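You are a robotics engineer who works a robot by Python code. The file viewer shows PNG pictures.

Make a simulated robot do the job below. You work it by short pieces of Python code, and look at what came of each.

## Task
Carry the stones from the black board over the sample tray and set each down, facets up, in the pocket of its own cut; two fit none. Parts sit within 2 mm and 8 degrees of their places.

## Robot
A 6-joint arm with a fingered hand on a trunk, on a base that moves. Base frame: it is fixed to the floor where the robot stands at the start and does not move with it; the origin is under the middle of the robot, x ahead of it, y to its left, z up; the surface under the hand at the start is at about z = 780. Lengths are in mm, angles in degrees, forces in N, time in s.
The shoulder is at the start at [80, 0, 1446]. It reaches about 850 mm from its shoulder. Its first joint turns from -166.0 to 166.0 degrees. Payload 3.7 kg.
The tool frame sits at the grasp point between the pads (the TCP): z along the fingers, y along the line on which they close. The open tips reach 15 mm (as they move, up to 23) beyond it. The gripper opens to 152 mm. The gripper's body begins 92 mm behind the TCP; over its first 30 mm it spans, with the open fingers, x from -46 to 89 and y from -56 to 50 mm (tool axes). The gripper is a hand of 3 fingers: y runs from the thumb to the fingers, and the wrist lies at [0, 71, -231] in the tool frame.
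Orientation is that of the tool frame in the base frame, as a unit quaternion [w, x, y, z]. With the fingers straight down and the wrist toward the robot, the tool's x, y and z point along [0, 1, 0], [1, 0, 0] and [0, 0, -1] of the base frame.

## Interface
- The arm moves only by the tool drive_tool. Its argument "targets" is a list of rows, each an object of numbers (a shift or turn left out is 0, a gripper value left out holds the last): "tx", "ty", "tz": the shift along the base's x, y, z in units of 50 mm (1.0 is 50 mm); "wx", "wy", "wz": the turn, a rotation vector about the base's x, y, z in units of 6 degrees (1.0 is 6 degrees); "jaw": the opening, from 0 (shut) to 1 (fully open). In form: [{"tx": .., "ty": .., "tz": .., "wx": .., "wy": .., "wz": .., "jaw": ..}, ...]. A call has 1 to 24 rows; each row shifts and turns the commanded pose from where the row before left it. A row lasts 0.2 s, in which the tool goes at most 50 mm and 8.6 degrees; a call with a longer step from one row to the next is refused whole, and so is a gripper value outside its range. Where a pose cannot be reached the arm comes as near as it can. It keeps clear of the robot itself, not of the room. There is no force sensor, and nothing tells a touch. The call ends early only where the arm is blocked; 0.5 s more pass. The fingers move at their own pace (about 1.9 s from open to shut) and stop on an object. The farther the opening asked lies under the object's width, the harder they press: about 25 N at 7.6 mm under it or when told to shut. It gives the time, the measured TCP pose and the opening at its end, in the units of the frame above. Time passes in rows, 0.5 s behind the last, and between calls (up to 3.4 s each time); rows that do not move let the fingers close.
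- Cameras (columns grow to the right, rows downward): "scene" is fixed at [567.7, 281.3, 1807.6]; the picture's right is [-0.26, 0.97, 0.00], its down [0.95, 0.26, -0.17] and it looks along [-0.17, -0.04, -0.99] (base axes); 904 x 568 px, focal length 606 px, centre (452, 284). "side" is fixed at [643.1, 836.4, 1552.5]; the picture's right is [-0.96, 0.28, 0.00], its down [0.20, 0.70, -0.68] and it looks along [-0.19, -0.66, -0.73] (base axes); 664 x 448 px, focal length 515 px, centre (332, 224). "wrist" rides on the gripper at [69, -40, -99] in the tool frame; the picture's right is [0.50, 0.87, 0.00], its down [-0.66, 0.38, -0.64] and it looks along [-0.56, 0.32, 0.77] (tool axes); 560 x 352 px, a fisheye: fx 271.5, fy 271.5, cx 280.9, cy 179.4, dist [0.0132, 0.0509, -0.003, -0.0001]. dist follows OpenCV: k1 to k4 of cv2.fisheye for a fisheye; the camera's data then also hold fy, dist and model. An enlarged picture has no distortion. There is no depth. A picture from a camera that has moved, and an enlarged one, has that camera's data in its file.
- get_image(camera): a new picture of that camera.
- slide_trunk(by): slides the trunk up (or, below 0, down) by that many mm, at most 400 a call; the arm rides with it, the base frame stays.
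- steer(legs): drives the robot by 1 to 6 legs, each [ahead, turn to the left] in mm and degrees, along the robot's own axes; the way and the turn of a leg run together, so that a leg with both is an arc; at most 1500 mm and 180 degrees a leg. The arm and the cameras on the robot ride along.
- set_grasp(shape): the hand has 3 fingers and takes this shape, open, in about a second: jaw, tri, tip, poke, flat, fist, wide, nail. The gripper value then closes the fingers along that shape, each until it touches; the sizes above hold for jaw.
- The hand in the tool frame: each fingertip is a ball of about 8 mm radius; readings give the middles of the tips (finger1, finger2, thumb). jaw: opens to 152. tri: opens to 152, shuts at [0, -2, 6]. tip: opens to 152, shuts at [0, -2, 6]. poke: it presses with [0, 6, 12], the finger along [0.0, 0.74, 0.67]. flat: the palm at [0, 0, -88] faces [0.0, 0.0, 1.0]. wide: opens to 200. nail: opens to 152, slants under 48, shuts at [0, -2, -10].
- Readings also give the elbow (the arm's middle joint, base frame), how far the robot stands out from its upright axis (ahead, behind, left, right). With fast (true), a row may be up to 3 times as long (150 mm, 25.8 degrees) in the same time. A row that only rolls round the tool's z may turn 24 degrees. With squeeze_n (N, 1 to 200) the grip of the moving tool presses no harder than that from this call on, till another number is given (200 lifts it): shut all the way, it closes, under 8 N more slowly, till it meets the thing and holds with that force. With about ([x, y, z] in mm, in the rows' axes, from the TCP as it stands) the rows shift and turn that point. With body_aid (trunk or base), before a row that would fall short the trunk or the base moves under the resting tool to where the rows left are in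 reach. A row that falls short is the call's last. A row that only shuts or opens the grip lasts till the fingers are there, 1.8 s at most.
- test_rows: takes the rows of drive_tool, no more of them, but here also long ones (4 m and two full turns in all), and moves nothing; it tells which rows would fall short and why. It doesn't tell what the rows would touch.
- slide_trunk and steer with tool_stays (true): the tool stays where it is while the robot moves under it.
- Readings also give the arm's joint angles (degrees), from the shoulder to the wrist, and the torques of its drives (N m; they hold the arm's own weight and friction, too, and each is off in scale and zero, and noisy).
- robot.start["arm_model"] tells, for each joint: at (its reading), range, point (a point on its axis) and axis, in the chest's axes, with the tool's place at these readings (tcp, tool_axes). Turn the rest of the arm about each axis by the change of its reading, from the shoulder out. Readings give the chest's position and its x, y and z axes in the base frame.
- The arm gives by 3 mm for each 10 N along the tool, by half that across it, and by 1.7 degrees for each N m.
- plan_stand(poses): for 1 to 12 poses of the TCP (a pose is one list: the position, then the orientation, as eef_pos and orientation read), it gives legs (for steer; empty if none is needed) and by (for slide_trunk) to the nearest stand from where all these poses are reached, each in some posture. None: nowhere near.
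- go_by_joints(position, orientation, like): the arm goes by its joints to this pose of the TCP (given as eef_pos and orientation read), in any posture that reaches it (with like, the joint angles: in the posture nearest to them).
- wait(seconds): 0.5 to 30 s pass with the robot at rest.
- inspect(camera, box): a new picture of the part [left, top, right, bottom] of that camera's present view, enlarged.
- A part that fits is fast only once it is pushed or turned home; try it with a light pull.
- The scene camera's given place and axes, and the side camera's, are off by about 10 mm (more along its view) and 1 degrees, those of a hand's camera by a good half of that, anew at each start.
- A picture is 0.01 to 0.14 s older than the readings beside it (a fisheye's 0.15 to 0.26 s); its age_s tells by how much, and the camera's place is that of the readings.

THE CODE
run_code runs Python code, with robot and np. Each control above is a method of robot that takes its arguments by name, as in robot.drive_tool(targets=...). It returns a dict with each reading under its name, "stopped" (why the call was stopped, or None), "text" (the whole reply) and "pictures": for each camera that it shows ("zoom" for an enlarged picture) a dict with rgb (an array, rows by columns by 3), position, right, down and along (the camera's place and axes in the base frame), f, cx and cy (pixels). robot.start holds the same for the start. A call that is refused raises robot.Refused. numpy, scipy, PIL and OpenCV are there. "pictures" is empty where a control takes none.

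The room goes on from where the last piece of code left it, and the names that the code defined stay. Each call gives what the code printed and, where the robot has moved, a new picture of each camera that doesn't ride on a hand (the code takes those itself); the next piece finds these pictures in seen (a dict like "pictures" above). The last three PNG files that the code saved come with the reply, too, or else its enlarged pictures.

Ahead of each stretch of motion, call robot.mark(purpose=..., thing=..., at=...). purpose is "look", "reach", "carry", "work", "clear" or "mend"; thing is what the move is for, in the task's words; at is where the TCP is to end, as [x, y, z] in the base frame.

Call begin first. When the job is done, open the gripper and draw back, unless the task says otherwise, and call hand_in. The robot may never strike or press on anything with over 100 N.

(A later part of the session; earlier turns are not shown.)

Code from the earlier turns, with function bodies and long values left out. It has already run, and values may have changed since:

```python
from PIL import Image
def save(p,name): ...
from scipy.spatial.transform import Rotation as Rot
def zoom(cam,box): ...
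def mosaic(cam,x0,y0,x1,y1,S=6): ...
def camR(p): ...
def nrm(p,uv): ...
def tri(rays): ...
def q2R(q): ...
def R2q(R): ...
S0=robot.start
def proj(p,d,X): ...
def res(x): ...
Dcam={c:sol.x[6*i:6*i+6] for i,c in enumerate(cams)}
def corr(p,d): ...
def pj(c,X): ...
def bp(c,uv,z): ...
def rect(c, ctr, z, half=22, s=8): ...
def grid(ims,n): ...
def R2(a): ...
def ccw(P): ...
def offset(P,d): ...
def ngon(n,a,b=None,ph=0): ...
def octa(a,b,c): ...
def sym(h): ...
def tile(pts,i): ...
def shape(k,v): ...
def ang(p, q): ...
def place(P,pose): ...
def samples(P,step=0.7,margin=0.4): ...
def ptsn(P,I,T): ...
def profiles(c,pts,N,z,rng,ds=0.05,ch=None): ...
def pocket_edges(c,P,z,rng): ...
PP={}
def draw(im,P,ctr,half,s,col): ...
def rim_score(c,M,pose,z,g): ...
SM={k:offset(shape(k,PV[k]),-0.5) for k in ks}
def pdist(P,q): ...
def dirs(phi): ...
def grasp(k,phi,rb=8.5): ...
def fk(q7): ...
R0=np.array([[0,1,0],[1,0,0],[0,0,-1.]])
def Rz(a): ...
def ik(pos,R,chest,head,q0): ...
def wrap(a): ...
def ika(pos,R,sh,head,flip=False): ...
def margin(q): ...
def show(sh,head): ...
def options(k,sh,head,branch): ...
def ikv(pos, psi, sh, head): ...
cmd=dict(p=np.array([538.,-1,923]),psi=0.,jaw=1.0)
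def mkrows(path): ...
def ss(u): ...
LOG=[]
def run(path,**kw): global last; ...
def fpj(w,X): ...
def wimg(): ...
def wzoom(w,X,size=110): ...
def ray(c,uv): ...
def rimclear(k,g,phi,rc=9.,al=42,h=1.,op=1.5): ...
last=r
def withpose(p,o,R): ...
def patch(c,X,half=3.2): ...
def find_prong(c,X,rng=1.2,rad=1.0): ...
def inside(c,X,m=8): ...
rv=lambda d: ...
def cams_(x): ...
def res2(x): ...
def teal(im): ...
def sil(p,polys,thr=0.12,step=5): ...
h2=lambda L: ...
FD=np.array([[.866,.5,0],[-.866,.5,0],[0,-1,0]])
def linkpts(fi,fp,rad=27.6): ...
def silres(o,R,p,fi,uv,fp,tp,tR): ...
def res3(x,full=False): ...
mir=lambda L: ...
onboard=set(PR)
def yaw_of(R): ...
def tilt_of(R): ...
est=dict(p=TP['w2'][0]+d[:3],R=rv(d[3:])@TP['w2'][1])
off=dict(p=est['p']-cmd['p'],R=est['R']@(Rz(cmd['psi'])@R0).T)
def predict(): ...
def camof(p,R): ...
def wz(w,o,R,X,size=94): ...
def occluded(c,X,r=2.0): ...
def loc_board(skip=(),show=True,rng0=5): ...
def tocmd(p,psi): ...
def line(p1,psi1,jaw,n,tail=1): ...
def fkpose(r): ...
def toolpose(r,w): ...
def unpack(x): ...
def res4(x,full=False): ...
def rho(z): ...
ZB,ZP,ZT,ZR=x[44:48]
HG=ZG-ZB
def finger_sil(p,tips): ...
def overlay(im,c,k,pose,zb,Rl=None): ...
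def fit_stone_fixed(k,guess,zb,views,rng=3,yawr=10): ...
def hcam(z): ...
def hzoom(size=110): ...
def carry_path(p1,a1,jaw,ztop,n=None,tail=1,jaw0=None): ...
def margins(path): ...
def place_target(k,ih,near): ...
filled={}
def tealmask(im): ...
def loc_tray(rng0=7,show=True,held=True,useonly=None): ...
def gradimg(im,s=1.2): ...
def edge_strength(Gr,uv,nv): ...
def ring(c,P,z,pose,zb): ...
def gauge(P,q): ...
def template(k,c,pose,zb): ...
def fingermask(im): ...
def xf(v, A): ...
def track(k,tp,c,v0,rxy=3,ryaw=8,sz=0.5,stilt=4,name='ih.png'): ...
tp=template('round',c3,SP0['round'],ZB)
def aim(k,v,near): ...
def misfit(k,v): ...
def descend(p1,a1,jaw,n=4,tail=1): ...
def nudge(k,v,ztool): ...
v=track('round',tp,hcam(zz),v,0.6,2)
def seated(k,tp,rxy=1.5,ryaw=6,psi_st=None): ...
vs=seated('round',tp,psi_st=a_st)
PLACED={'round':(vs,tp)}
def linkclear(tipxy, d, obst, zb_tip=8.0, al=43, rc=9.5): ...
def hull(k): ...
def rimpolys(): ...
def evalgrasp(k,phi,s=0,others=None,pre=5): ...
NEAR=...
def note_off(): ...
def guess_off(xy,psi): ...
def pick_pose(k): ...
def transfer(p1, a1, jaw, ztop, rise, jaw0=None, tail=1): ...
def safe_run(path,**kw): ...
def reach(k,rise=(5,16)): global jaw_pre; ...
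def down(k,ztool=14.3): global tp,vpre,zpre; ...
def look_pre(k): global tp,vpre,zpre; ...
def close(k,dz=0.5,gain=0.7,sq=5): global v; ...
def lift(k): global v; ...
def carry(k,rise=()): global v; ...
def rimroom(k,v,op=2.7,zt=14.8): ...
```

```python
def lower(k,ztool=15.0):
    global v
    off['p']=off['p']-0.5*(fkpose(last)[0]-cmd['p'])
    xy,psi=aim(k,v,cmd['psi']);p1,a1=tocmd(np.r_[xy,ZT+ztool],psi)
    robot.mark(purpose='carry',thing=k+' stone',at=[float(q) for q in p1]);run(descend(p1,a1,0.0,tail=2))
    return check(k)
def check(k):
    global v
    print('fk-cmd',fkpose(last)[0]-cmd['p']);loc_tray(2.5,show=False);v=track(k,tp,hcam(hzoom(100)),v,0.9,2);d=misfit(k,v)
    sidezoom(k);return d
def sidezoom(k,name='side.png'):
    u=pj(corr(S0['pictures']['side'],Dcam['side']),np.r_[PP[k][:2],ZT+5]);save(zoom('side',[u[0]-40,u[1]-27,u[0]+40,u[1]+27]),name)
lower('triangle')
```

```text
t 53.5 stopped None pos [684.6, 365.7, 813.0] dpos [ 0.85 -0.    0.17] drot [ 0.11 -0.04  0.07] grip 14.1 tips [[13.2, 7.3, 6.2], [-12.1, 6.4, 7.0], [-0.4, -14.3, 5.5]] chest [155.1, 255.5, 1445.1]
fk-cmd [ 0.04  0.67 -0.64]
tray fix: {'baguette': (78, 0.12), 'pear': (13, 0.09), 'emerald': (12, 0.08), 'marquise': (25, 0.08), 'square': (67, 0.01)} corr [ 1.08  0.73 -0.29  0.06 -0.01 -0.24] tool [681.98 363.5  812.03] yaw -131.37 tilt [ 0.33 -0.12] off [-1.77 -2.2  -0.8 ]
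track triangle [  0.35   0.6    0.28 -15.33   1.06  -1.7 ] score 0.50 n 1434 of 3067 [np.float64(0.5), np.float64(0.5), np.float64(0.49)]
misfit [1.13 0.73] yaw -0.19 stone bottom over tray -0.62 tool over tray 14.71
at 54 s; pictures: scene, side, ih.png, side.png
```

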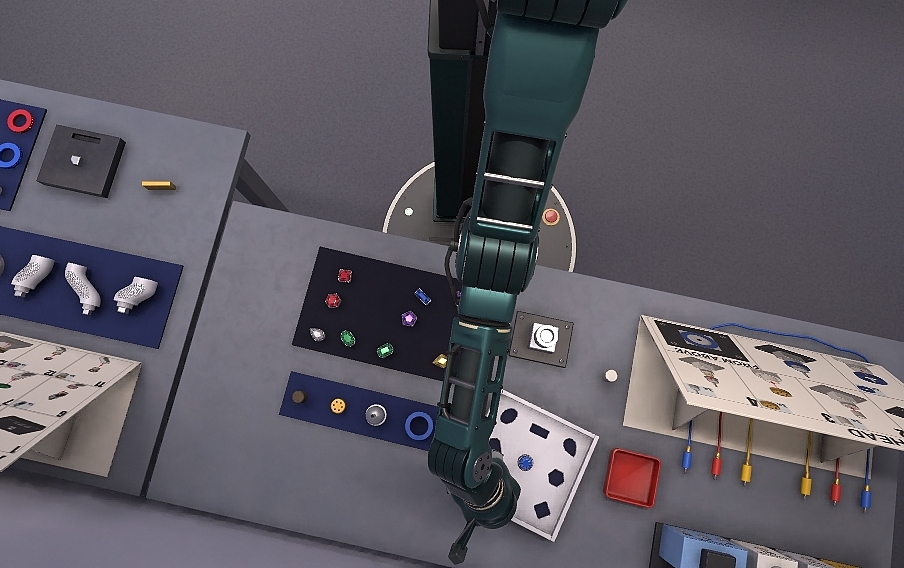

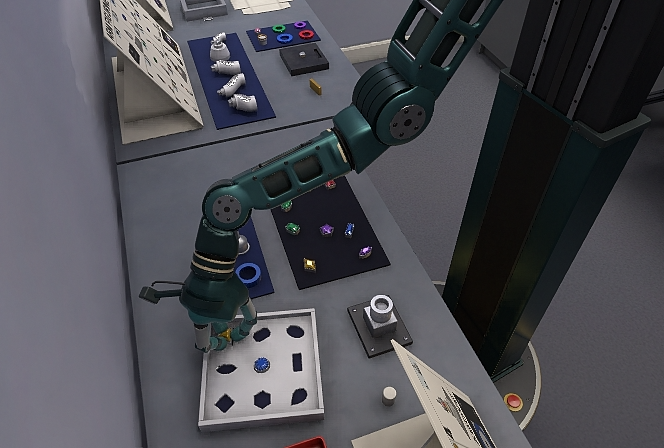

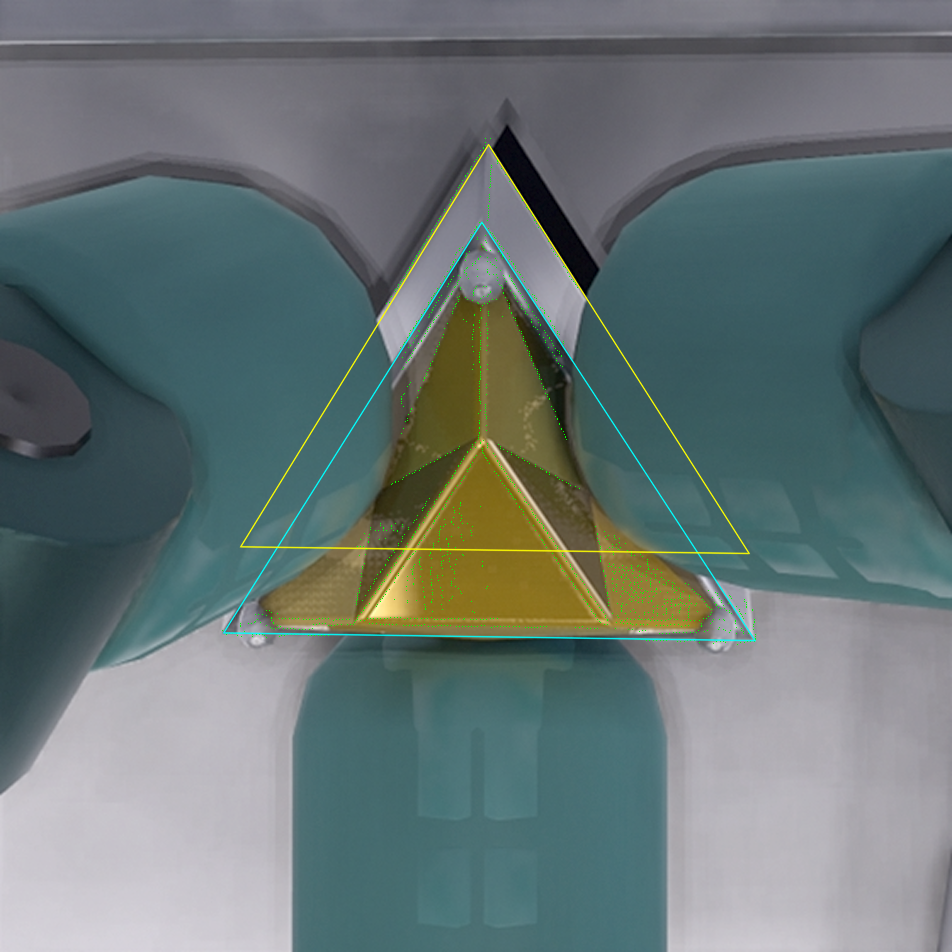

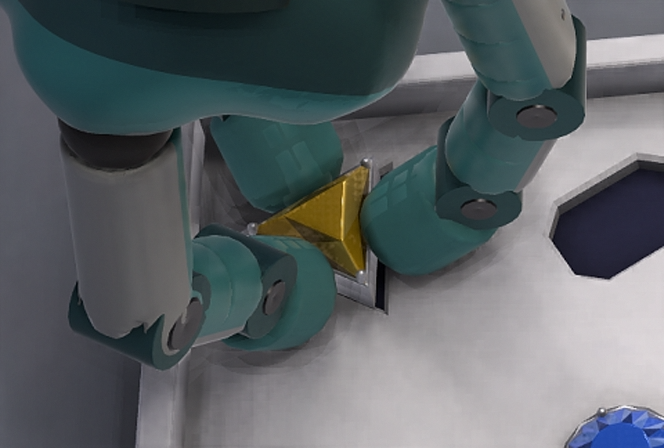

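```python
def nudge(k,ztool=14.7,gain=0.75):
    d,da=misfit(k,v);p1=cmd['p']+gain*np.r_[-d,ZT+ztool-est['p'][2]];a1=cmd['psi']-(gain*da if abs(da)>1.0 else 0)
    robot.mark(purpose='carry',thing=k+' stone',at=[float(q) for q in p1]);run([(p1,a1,0.0),(p1,a1,0.0)]);return check(k)
nudge('triangle')
```

```text
misfit [1.13 0.73] yaw -0.19 stone bottom over tray -0.62 tool over tray 14.71
t 54.0 stopped None pos [684.2, 365.6, 812.8] dpos [ 1.29  0.44 -0.02] drot [ 0.21 -0.08  0.07] grip 14.1 tips [[13.2, 7.3, 6.2], [-11.5, 6.9, 5.5], [-0.4, -14.3, 5.5]] chest [155.5, 255.7, 1445.1]
fk-cmd [ 0.63  1.48 -0.62]
tray fix: {'baguette': (78, 0.08), 'pear': (13, 0.16), 'emerald': (13, 0.04), 'marquise': (25, 0.08), 'square': (67, 0.04)} corr [ 0.9   0.59  0.04 -0.04  0.02  0.02] tool [682.03 363.55 812.07] yaw -131.35 tilt [ 0.3 -0.1] off [-0.88 -1.61 -0.76]
track triangle [  0.39   0.65   0.64 -15.4    0.78  -1.52] score 0.50 n 1422 of 3067 [np.float64(0.5), np.float64(0.49), np.float64(0.5)]
misfit [1.17 0.74] yaw 0.19 stone bottom over tray -0.66 tool over tray 14.74
at 54 s; pictures: scene, side, ih.png, side.png
```

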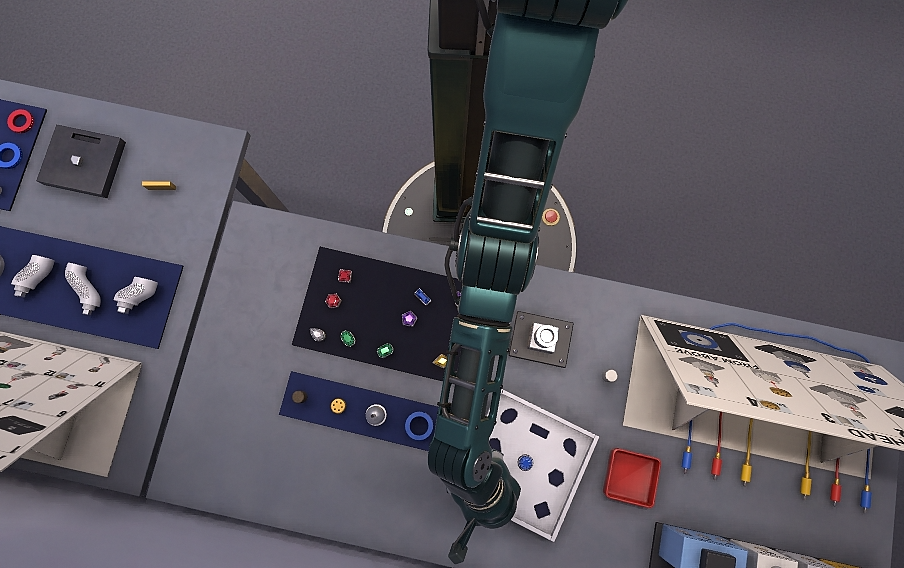

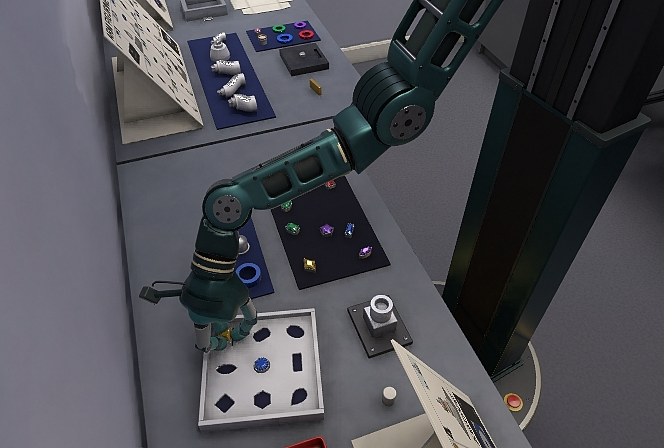

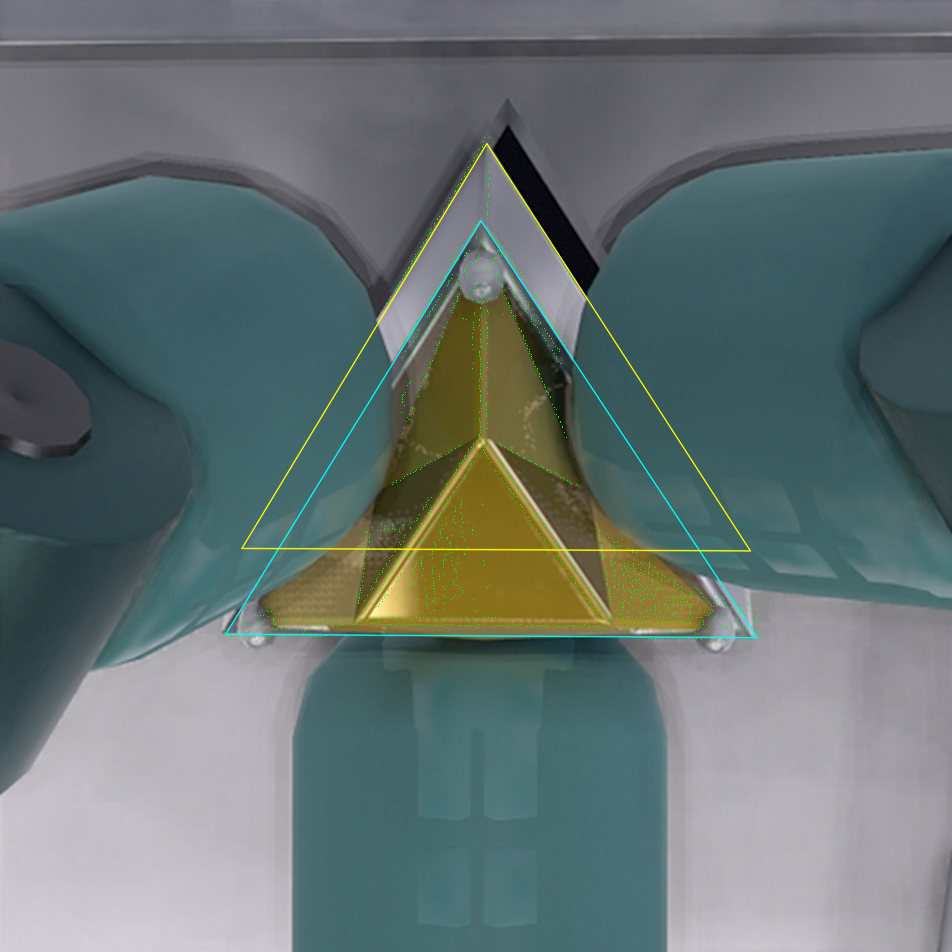

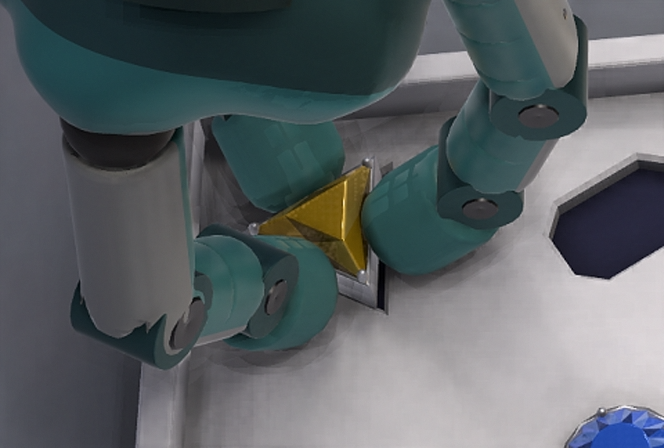

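```python
p1=cmd['p']+[0,0,0.6];run([(p1,cmd['psi'],0.0)]*3);check('triangle')
```

```text
t 54.7 stopped None pos [680.5, 365.8, 813.6] dpos [-2.41  0.64  0.18] drot [ 0.11 -0.04  0.07] grip 14.1 tips [[13.2, 7.3, 6.2], [-11.5, 6.9, 5.5], [-0.4, -14.3, 5.5]] chest [155.6, 255.8, 1445.1]
fk-cmd [-0.63  1.05 -1.37]
tray fix: {'baguette': (78, 0.04), 'pear': (10, 0.08), 'emerald': (11, 0.12), 'triangle': (3, 0.09), 'marquise': (27, 0.09), 'square': (68, 0.03)} corr [-1.45 -0.36 -0.63 -0.01  0.06  0.04] tool [680.58 363.18 812.04] yaw -131.32 tilt [ 0.29 -0.05] off [-2.33 -1.97 -1.38]
track triangle [  0.33   0.58   0.21 -15.54   0.33  -1.75] score 0.51 n 1412 of 3067 [np.float64(0.5), np.float64(0.51), np.float64(0.5)]
misfit [-0.36  0.47] yaw -0.20 stone bottom over tray -0.82 tool over tray 14.72
at 55 s; pictures: scene, side, ih.png, side.png
```

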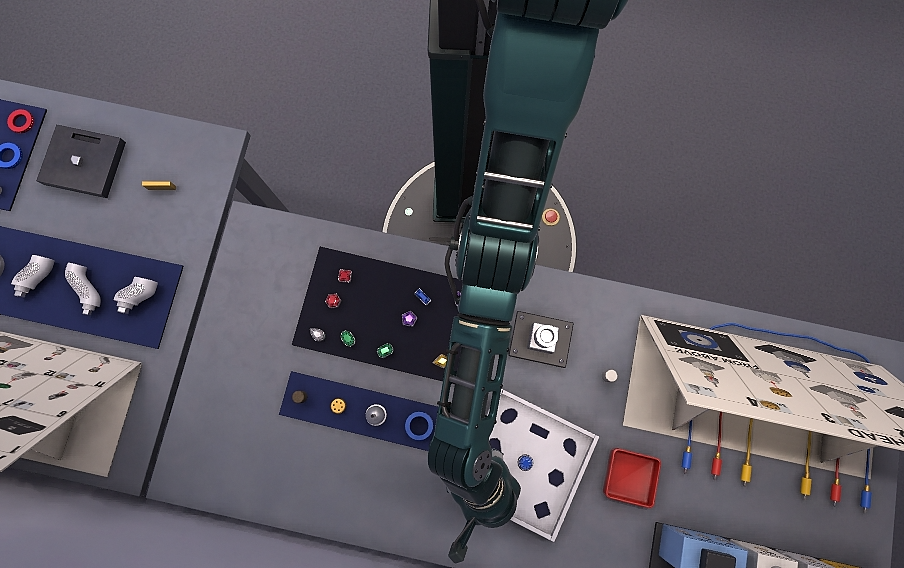

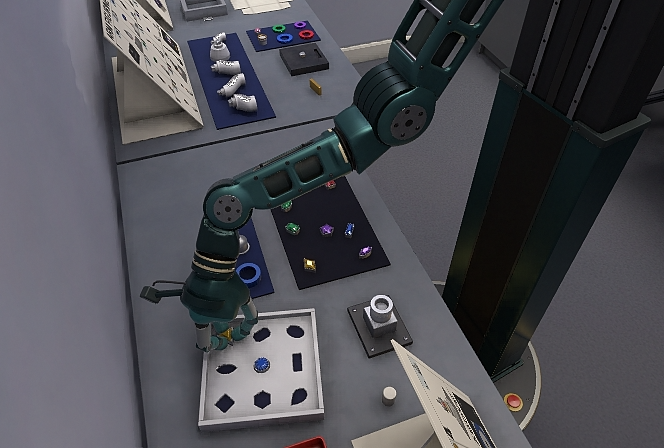

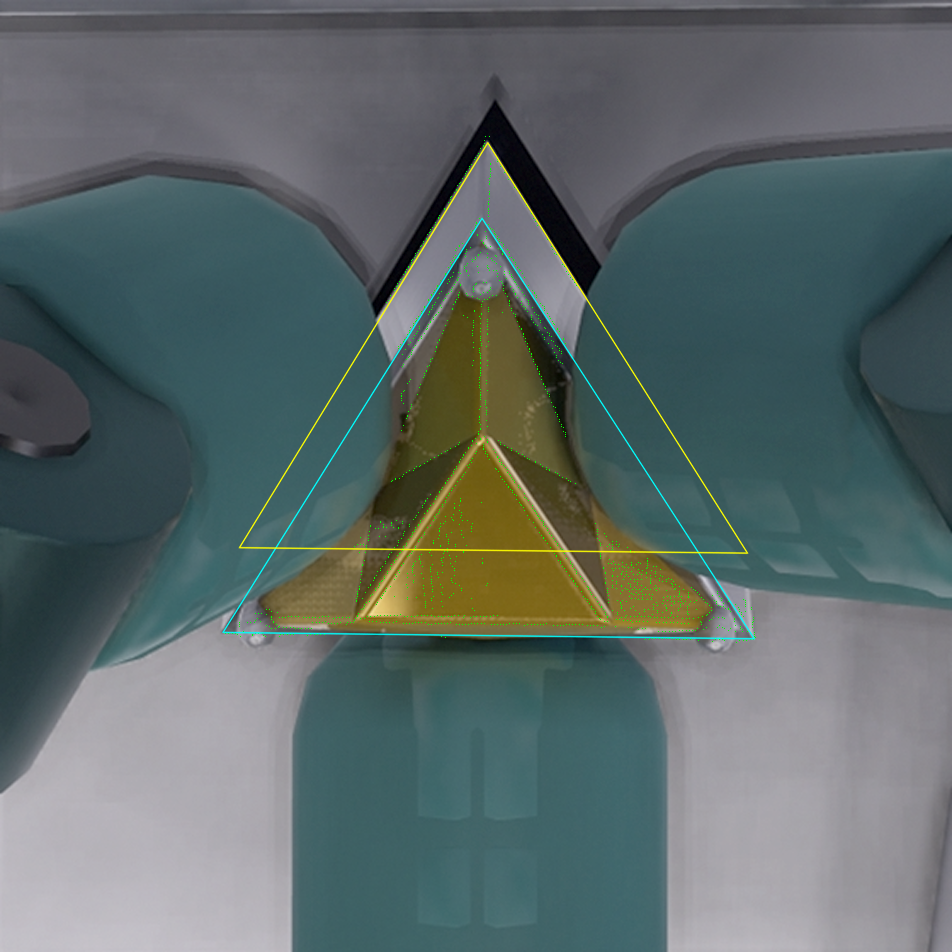

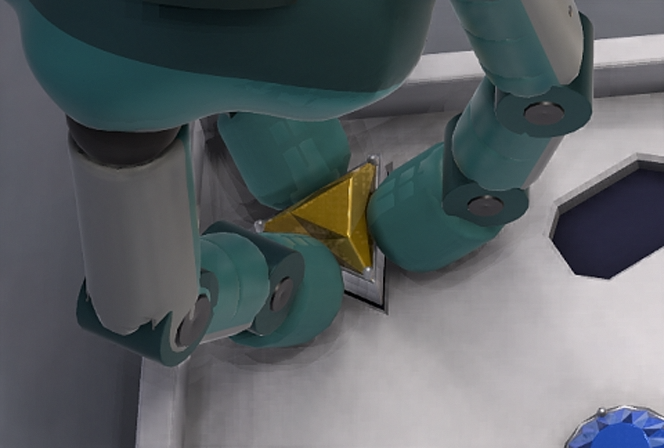

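```python
def release(k,op=2.9):
    global vs
    r=np.linalg.norm(np.array(last['fingertips'])[:,:2],axis=1).mean();jaw=2*(r+op-8)/152;a_st=yaw_of(est['R'])+v[2];note_off()
    p1=cmd['p'].copy();robot.mark(purpose='clear',thing=k+' stone',at=[float(q) for q in p1+[0,0,1.5]])
    run([(p1,cmd['psi'],jaw),(p1+[0,0,1.5],cmd['psi'],jaw)]);print('radii',np.linalg.norm(np.array(last['fingertips'])[:,:2],axis=1),'asked %.1f'%(r+op))
    filled[k]=1;loc_tray(2,show=False);vs=seated(k,tp,psi_st=a_st);PLACED[k]=(vs,tp);sidezoom(k)
release('triangle')
```

```text
t 56.0 stopped None pos [680.9, 366.5, 814.4] dpos [-2.01  1.34 -0.52] drot [ 0.11 -0.04  0.07] grip 16.6 tips [[14.9, 7.3, 6.0], [-14.9, 8.2, 6.8], [-0.6, -15.7, 5.5]] chest [155.6, 255.7, 1445.1]
radii [16.59 17.01 15.71] asked 17.2
tray fix: {'baguette': (78, 0.08), 'pear': (13, 0.08), 'emerald': (11, 0.11), 'marquise': (26, 0.12), 'square': (64, 0.04)} corr [ 0.24 -0.08 -0.39  0.03 -0.03 -0.01] tool [680.82 363.11 813.15] yaw -131.32 tilt [ 0.31 -0.07] off [-2.09 -2.05 -1.77]
track triangle [ 680.22  362.04 -130.05  790.41   -1.18    0.57] score 0.54 n 1657 of 3067 [np.float64(0.53), np.float64(0.54), np.float64(0.54)]
seat triangle dxy [-0.85  0.06] dyaw 0.9 bottom -6.91 tilt [-1.18  0.57]
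at 56 s; pictures: scene, side, ih.png, side.png
```

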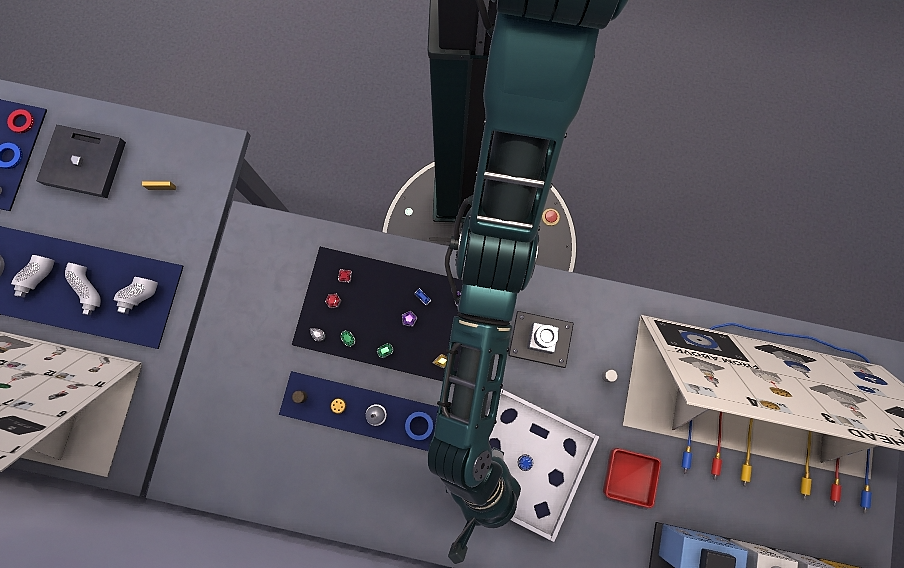

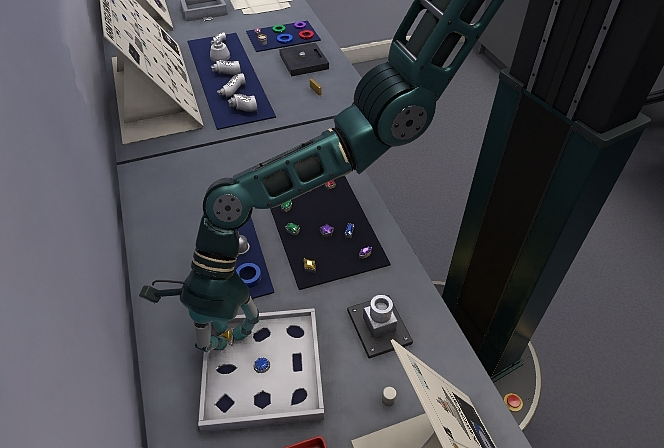

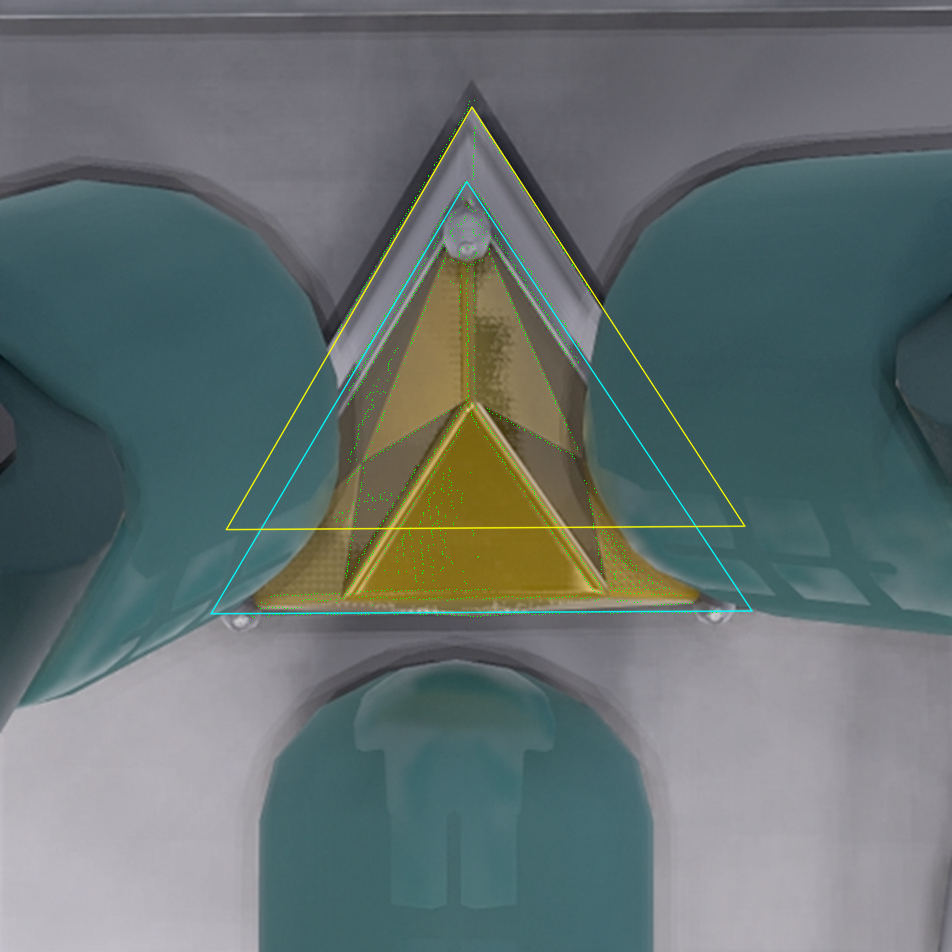

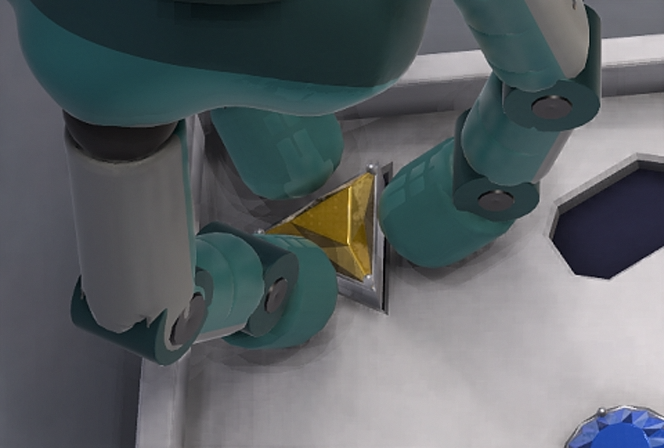

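```python
def verify(klist):
    ims=[]
    for k in klist:
        for cam in('scene','side'):
            base=corr(S0['pictures'][cam],Dcam[cam]);u=pj(base,np.r_[PP[k][:2],ZT+3]);H,W=base['rgb'].shape[:2]
            x0=np.clip(u[0]-W/12,0,W-W/6);y0=np.clip(u[1]-H/12,0,H-H/6);c=corr(zoom(cam,[x0,y0,x0+W/6,y0+H/6]),Dcam[cam])
            zz_=ZT-5.8+HG;im=draw(rect(c,PP[k],zz_,22,7),place(SM[k],PP[k]),PP[k],22,7,(0,255,255));ims.append(im)
    Image.fromarray(grid(ims,min(6,len(ims)))).save('ver.png')
def down(k,ztool=15.0):
    off['p']=off['p']-0.5*(fkpose(last)[0]-cmd['p'])
    xy,psi,r=pick_pose(k);p1,a1=tocmd(np.r_[xy,ZB+ztool],psi)
    robot.mark(purpose='reach',thing=k+' stone',at=[float(q) for q in p1]);run(descend(p1,a1,jaw_pre));print('fk-cmd',fkpose(last)[0]-cmd['p'])
    look_pre(k)
reach('marquise');verify(['round','triangle']);down('marquise')
```

```text
marquise [401.8  253.16] -118.44440652900136 open 26.097348842164365
margins [50, 48, 47, 47, 48, 48, 45, 41, 37, 33, 31, 29, 28, 28]
t 59.1 stopped None pos [400.3, 254.8, 822.0] dpos [-0.67  0.49 -0.74] drot [0.39 0.14 0.27] grip 27.2 tips [[18.1, 11.4, 6.0], [-18.1, 10.5, 6.5], [0.0, -22.1, 5.7]] chest [155.6, 255.8, 1445.1]
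board fix: ['marquise', 'pent', 'baguette'] n 14 med err 0.10 p90 0.22 corr [ 0.26  0.53 -1.89  0.02  0.16  0.13] tool [402.07 253.68 822.99] yaw -118.31 tilt [0.02 0.16] off [ 1.1  -0.62  0.25]
t 60.2 stopped None pos [400.0, 253.7, 799.8] dpos [-0.43 -0.61 -0.41] drot [0.42 0.25 0.4 ] grip 27.1 tips [[18.1, 11.4, 6.0], [-18.1, 10.5, 6.5], [0.0, -22.1, 5.7]] chest [155.4, 255.8, 1445.2]
fk-cmd [0.66 0.14 0.33]
board fix: ['marquise', 'pent', 'baguette'] n 11 med err 0.09 p90 0.27 corr [-0.46 -0.35  1.57 -0.01  0.24  0.18] tool [401.35 252.81 802.45] yaw -118.26 tilt [0.01 0.4 ] off [ 0.91 -1.49  2.24]
stone seen [0.15 0.07 0.24] 5 0.31 | hand error [-0.46 -0.35] yaw 0.2 tool over board 16.57
at 60 s; pictures: scene, side, ver.png, pre.png
```

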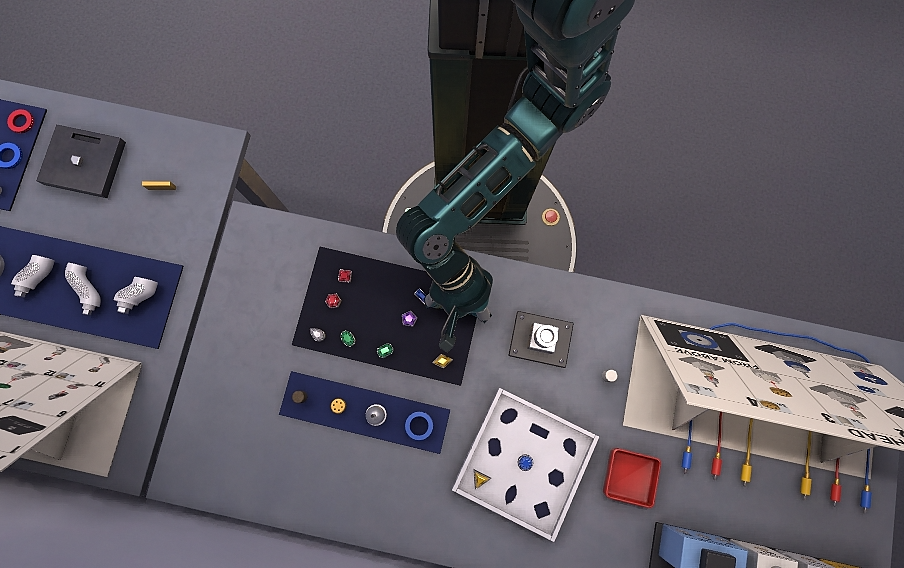

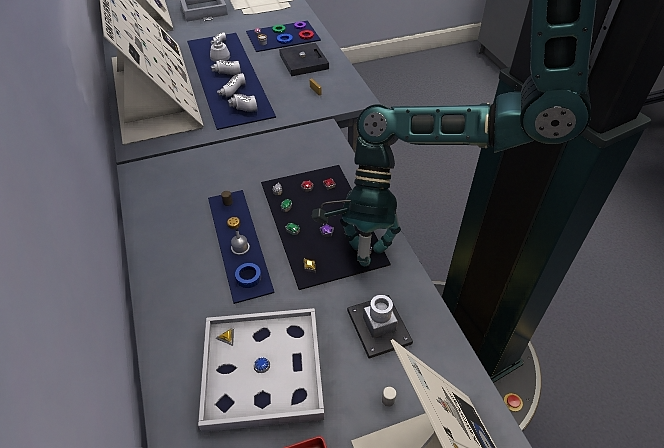

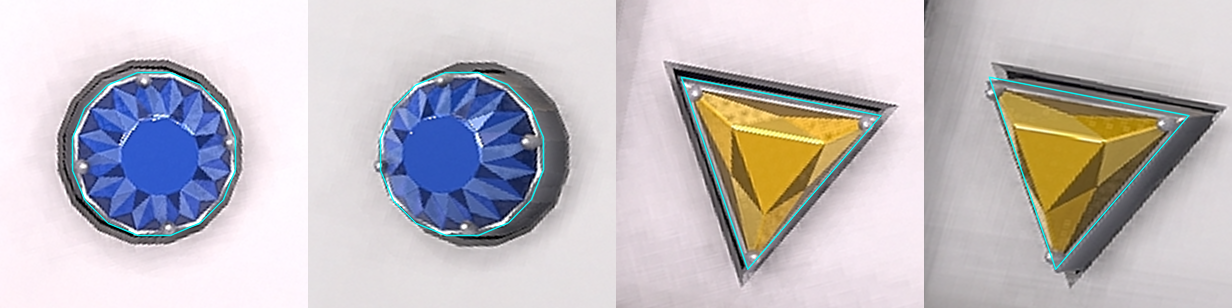

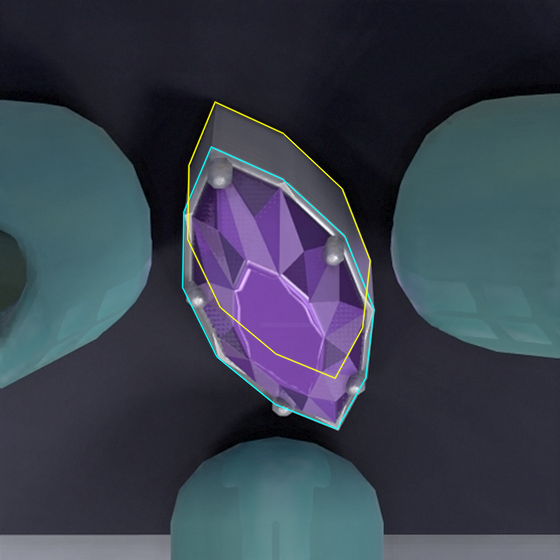

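```python
def predict():
    R=Rot.from_matrix([q2R(last['orientation']),fkpose(last)[1]]).mean().as_matrix()
    return cmd['p']+off['p'],rv([0.1,-0.03,0.12])@R
look_pre('marquise')
close('marquise',dz=-0.4)
```

```text
board fix: ['marquise', 'pent', 'baguette'] n 11 med err 0.07 p90 0.28 corr [ 0.04 -0.04  0.17 -0.1   0.13  0.09] tool [401.39 252.77 802.62] yaw -118.30 tilt [0.3 0.3] off [ 0.96 -1.53  2.41]
stone seen [0.05 0.06 0.23] 5 0.26 | hand error [-0.41 -0.38] yaw 0.1 tool over board 16.74
t 61.8 stopped None pos [399.7, 253.6, 799.8] dpos [-0.73 -0.71 -0.31] drot [0.28 0.16 0.4 ] grip 14.2 tips [[14.5, 7.8, 5.8], [-13.3, 7.1, 6.2], [0.6, -14.9, 5.7]] chest [155.1, 255.7, 1445.1]
radii [16.46 15.08 14.91] expected 15.8 fk-cmd [-0.07  0.68  0.12]
board fix: ['pent', 'baguette'] n 8 med err 0.08 p90 0.17 corr [-0.69 -0.34 -1.34 -0.14 -0.02  0.37] tool [400.7  252.44 801.18] yaw -118.00 tilt [0.19 0.11] off [ 0.27 -1.87  1.07]
tool over board 15.30
track marquise [ -0.77   3.81 139.3  -15.09   0.12  -0.01] score 0.68 n 1881 of 2891 [np.float64(0.68), np.float64(0.68), np.float64(0.68)]
at 62 s; pictures: scene, side, pre.png, ih.png
```

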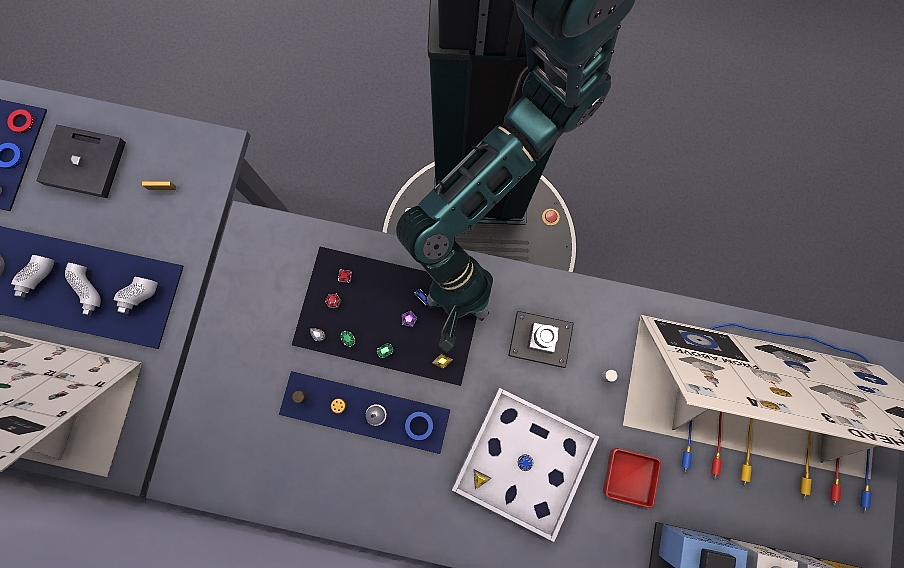

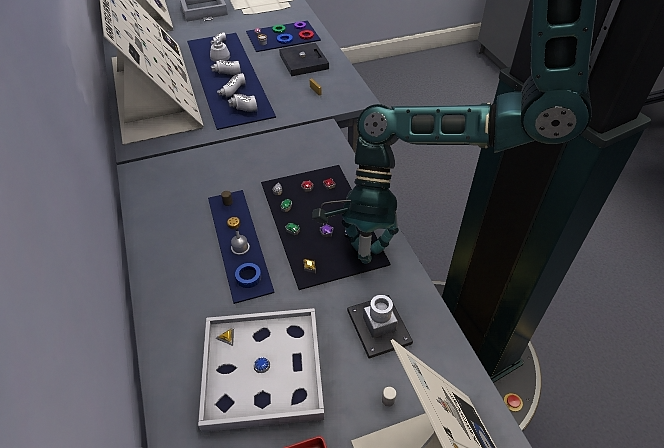

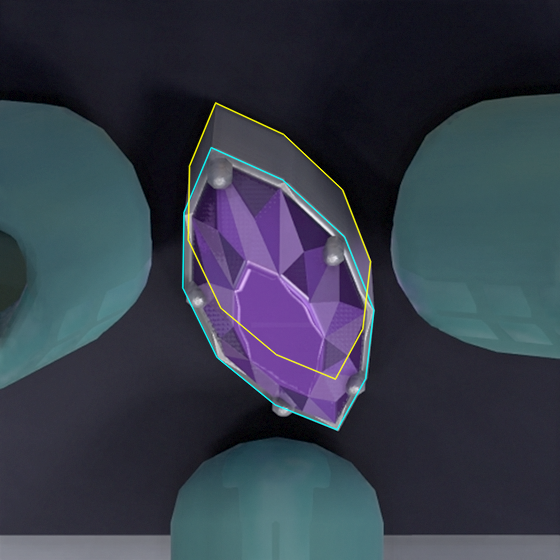

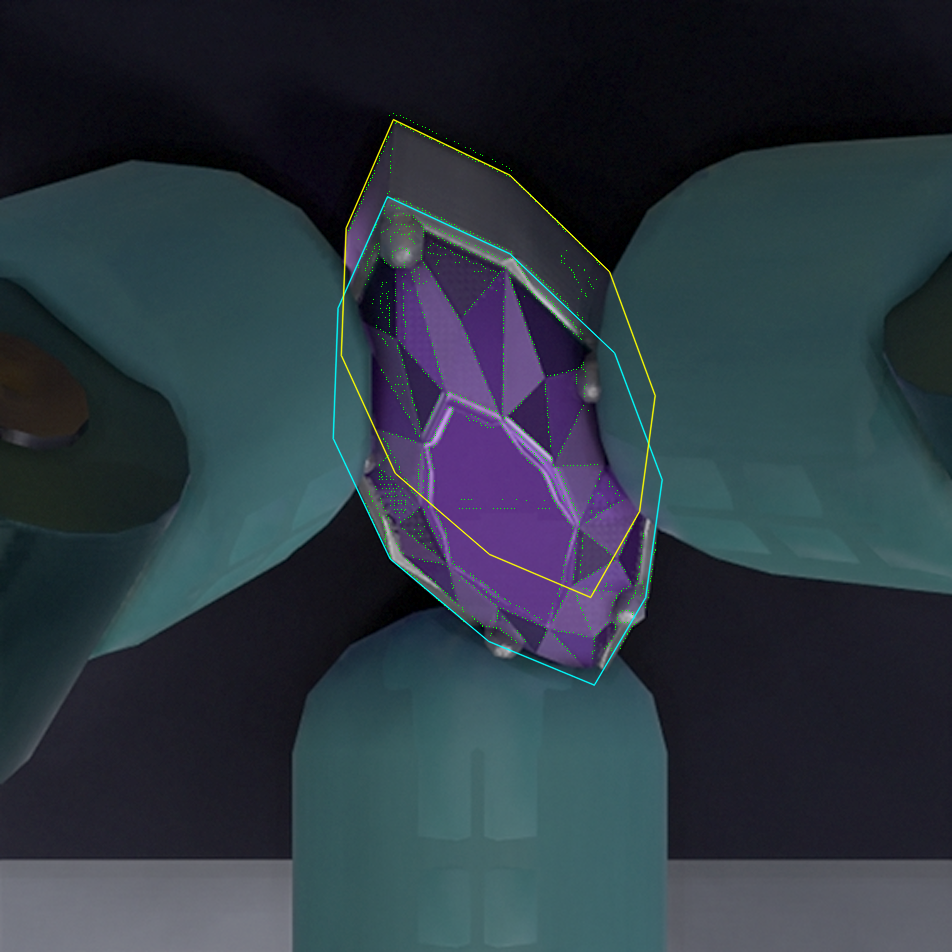

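```python
def lift_carry(k):
    r0=np.linalg.norm(np.array(last['fingertips'])[:,:2],axis=1).mean();v_=v.copy();rad=lift(k)
    assert rad.mean()>r0-2 and abs(v[3]-v_[3])<1.5 and np.abs(v[4:]).max()<7,'hold doubtful'
    carry(k)
lift_carry('marquise')
```

```text
t 63.1 stopped None pos [400.4, 253.2, 822.0] dpos [-0.03 -1.11 -0.11] drot [0.31 0.28 0.4 ] grip 13.9 tips [[14.5, 8.9, 6.7], [-13.3, 7.5, 5.5], [-0.3, -15.9, 5.8]] chest [156.2, 255.3, 1445.6]
radii [17.01 15.27 15.9 ]
track marquise [ -0.99   3.88 139.41 -15.52  -1.18   0.45] score 0.63 n 1867 of 2891 [np.float64(0.63), np.float64(0.63), np.float64(0.63)]
marquise [688.64 419.18] -150.30892286789006
margins [28, 30, 36, 40, 44, 41, 32, 25, 19, 15, 13, 12, 12, 12]
t 66.4 stopped None pos [689.9, 421.4, 832.6] dpos [ 0.1  -0.53  0.4 ] drot [-0.14  0.21  0.17] grip 13.0 tips [[14.5, 8.9, 6.7], [-12.7, 7.6, 5.6], [0.3, -14.3, 5.6]] chest [156.2, 255.4, 1445.6]
radii [17.01 14.8  14.3 ] fk-cmd [ 1.14 -0.61  0.66]
tray fix: {'oval': (15, 0.12), 'baguette': (78, 0.08), 'pear': (32, 0.04), 'hexagon': (72, 0.08), 'marquise': (29, 0.04), 'square': (20, 0.04)} corr [-0.86 -0.88  0.47 -0.03 -0.12 -0.  ] tool [687.78 418.3  831.8 ] yaw -150.29 tilt [-0.04 -0.03] off [-2.02 -3.63 -0.4 ]
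track marquise [ -0.59   3.74 139.78 -16.03  -2.11   0.32] score 0.57 n 1722 of 2891 [np.float64(0.57), np.float64(0.56), np.float64(0.57)]
misfit [-1.33 -0.89] yaw 0.40 stone bottom over tray 18.45 tool over tray 34.47
rim room (held, open) [[17.8, 17.3], [36.4, 38.9], [5.0, 3.4]]
at 66 s; pictures: scene, side, tr.png, ih.png
```

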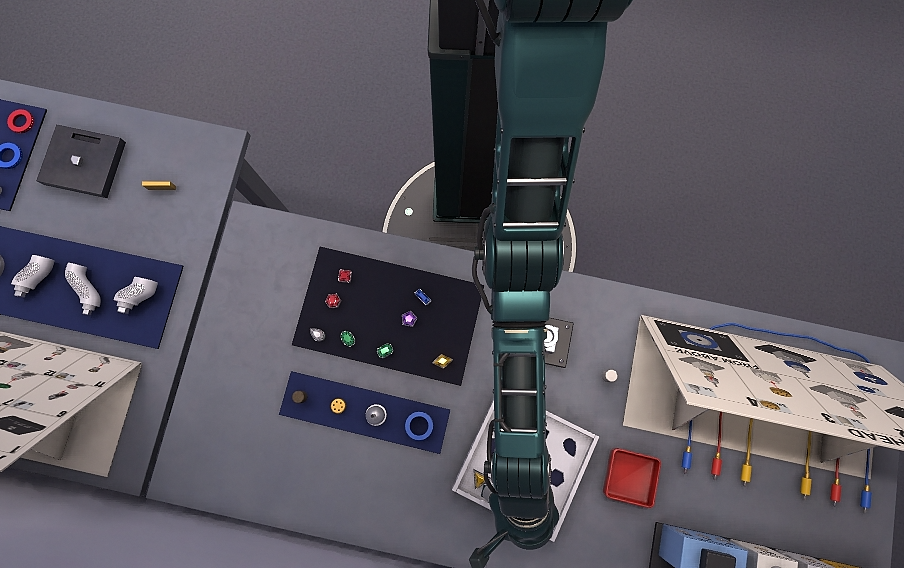

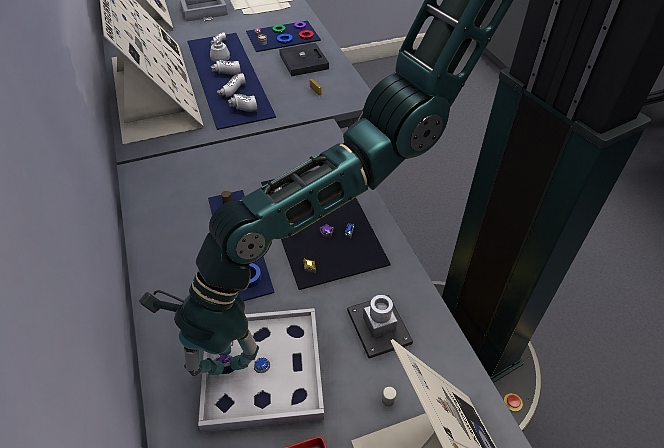

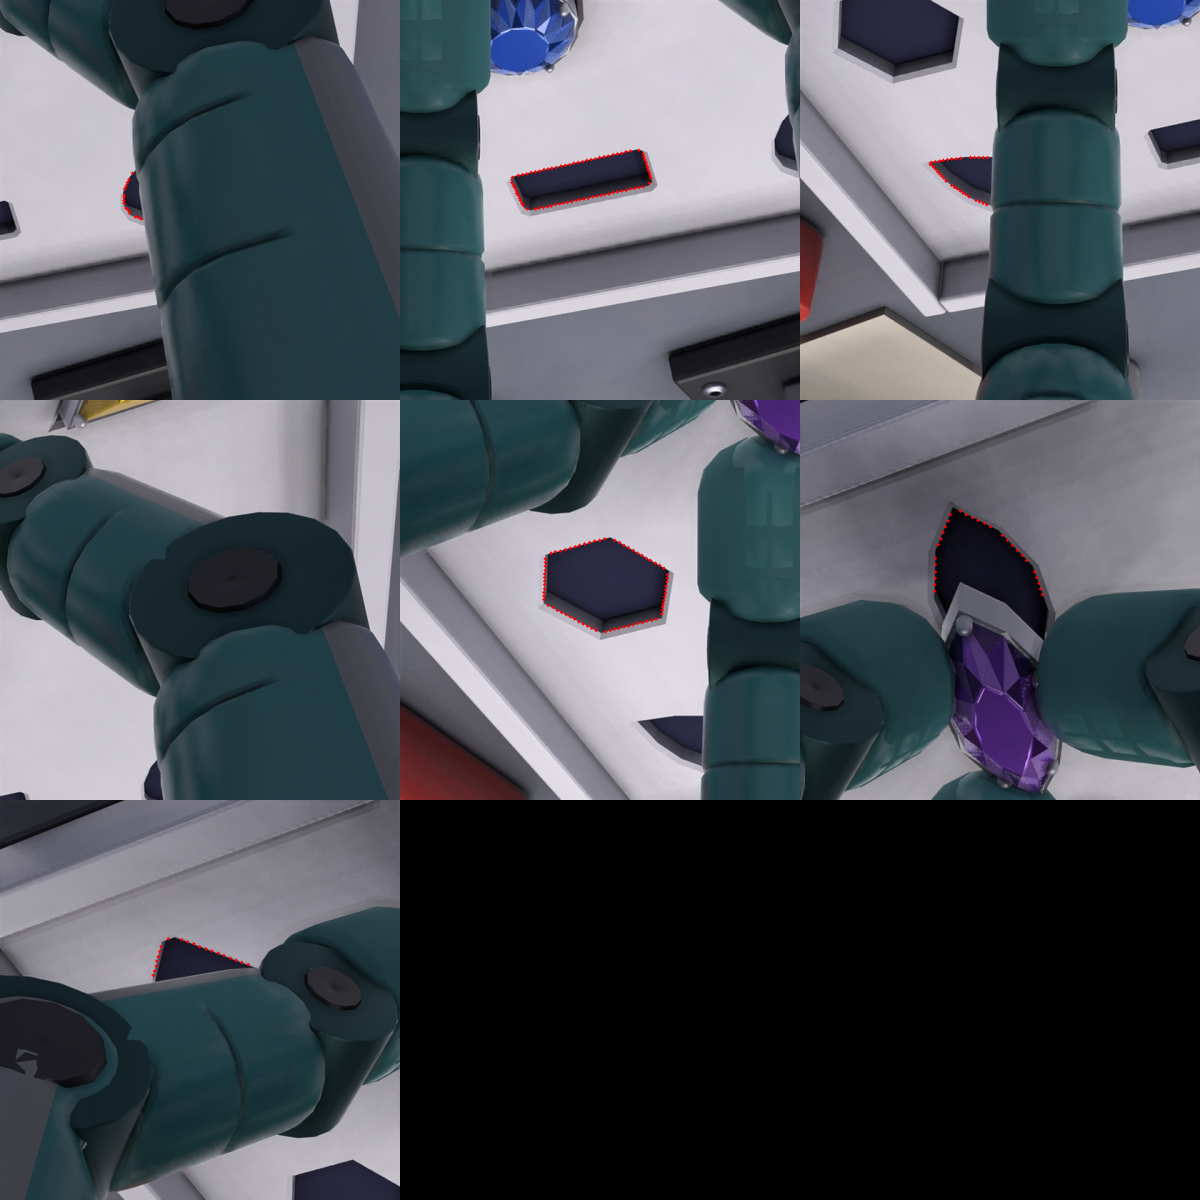

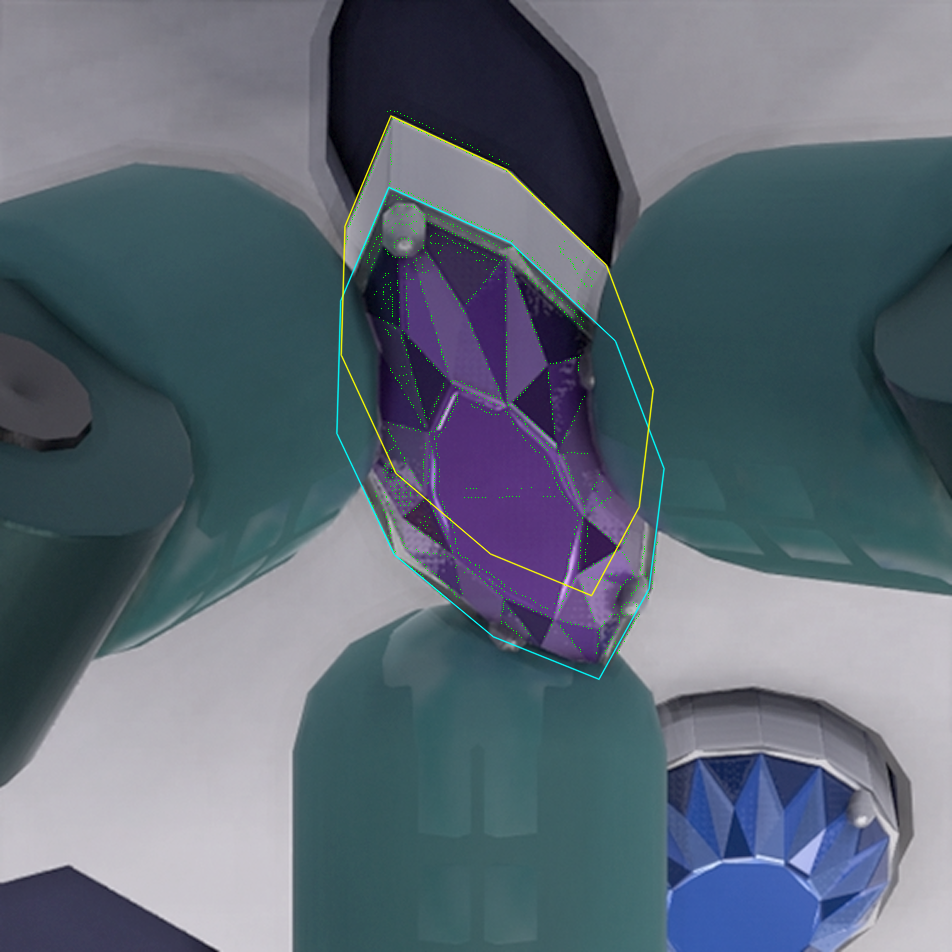

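```python
lower('marquise',15.2)
```

```text
t 68.1 stopped None pos [691.5, 422.8, 812.9] dpos [-0.22  0.28 -0.36] drot [0.   0.   0.21] grip 13.0 tips [[13.8, 7.9, 5.9], [-12.7, 7.6, 5.6], [0.3, -14.3, 5.6]] chest [156.2, 255.4, 1445.6]
fk-cmd [ 0.92 -0.71 -0.56]
tray fix: {'baguette': (78, 0.09), 'pear': (27, 0.03), 'hexagon': (72, 0.04), 'marquise': (1, 0.42)} corr [ 0.98 -0.14 -0.55 -0.08 -0.05  0.16] tool [690.11 419.06 811.97] yaw -150.50 tilt [ 0.05 -0.09] off [-1.61 -3.46 -1.28]
track marquise [ -0.55   3.76 139.92 -16.21  -1.87   1.32] score 0.57 n 1742 of 2891 [np.float64(0.57), np.float64(0.57), np.float64(0.57)]
misfit [ 1.09 -0.12] yaw 0.32 stone bottom over tray -1.56 tool over tray 14.65
at 68 s; pictures: scene, side, ih.png, side.png
```

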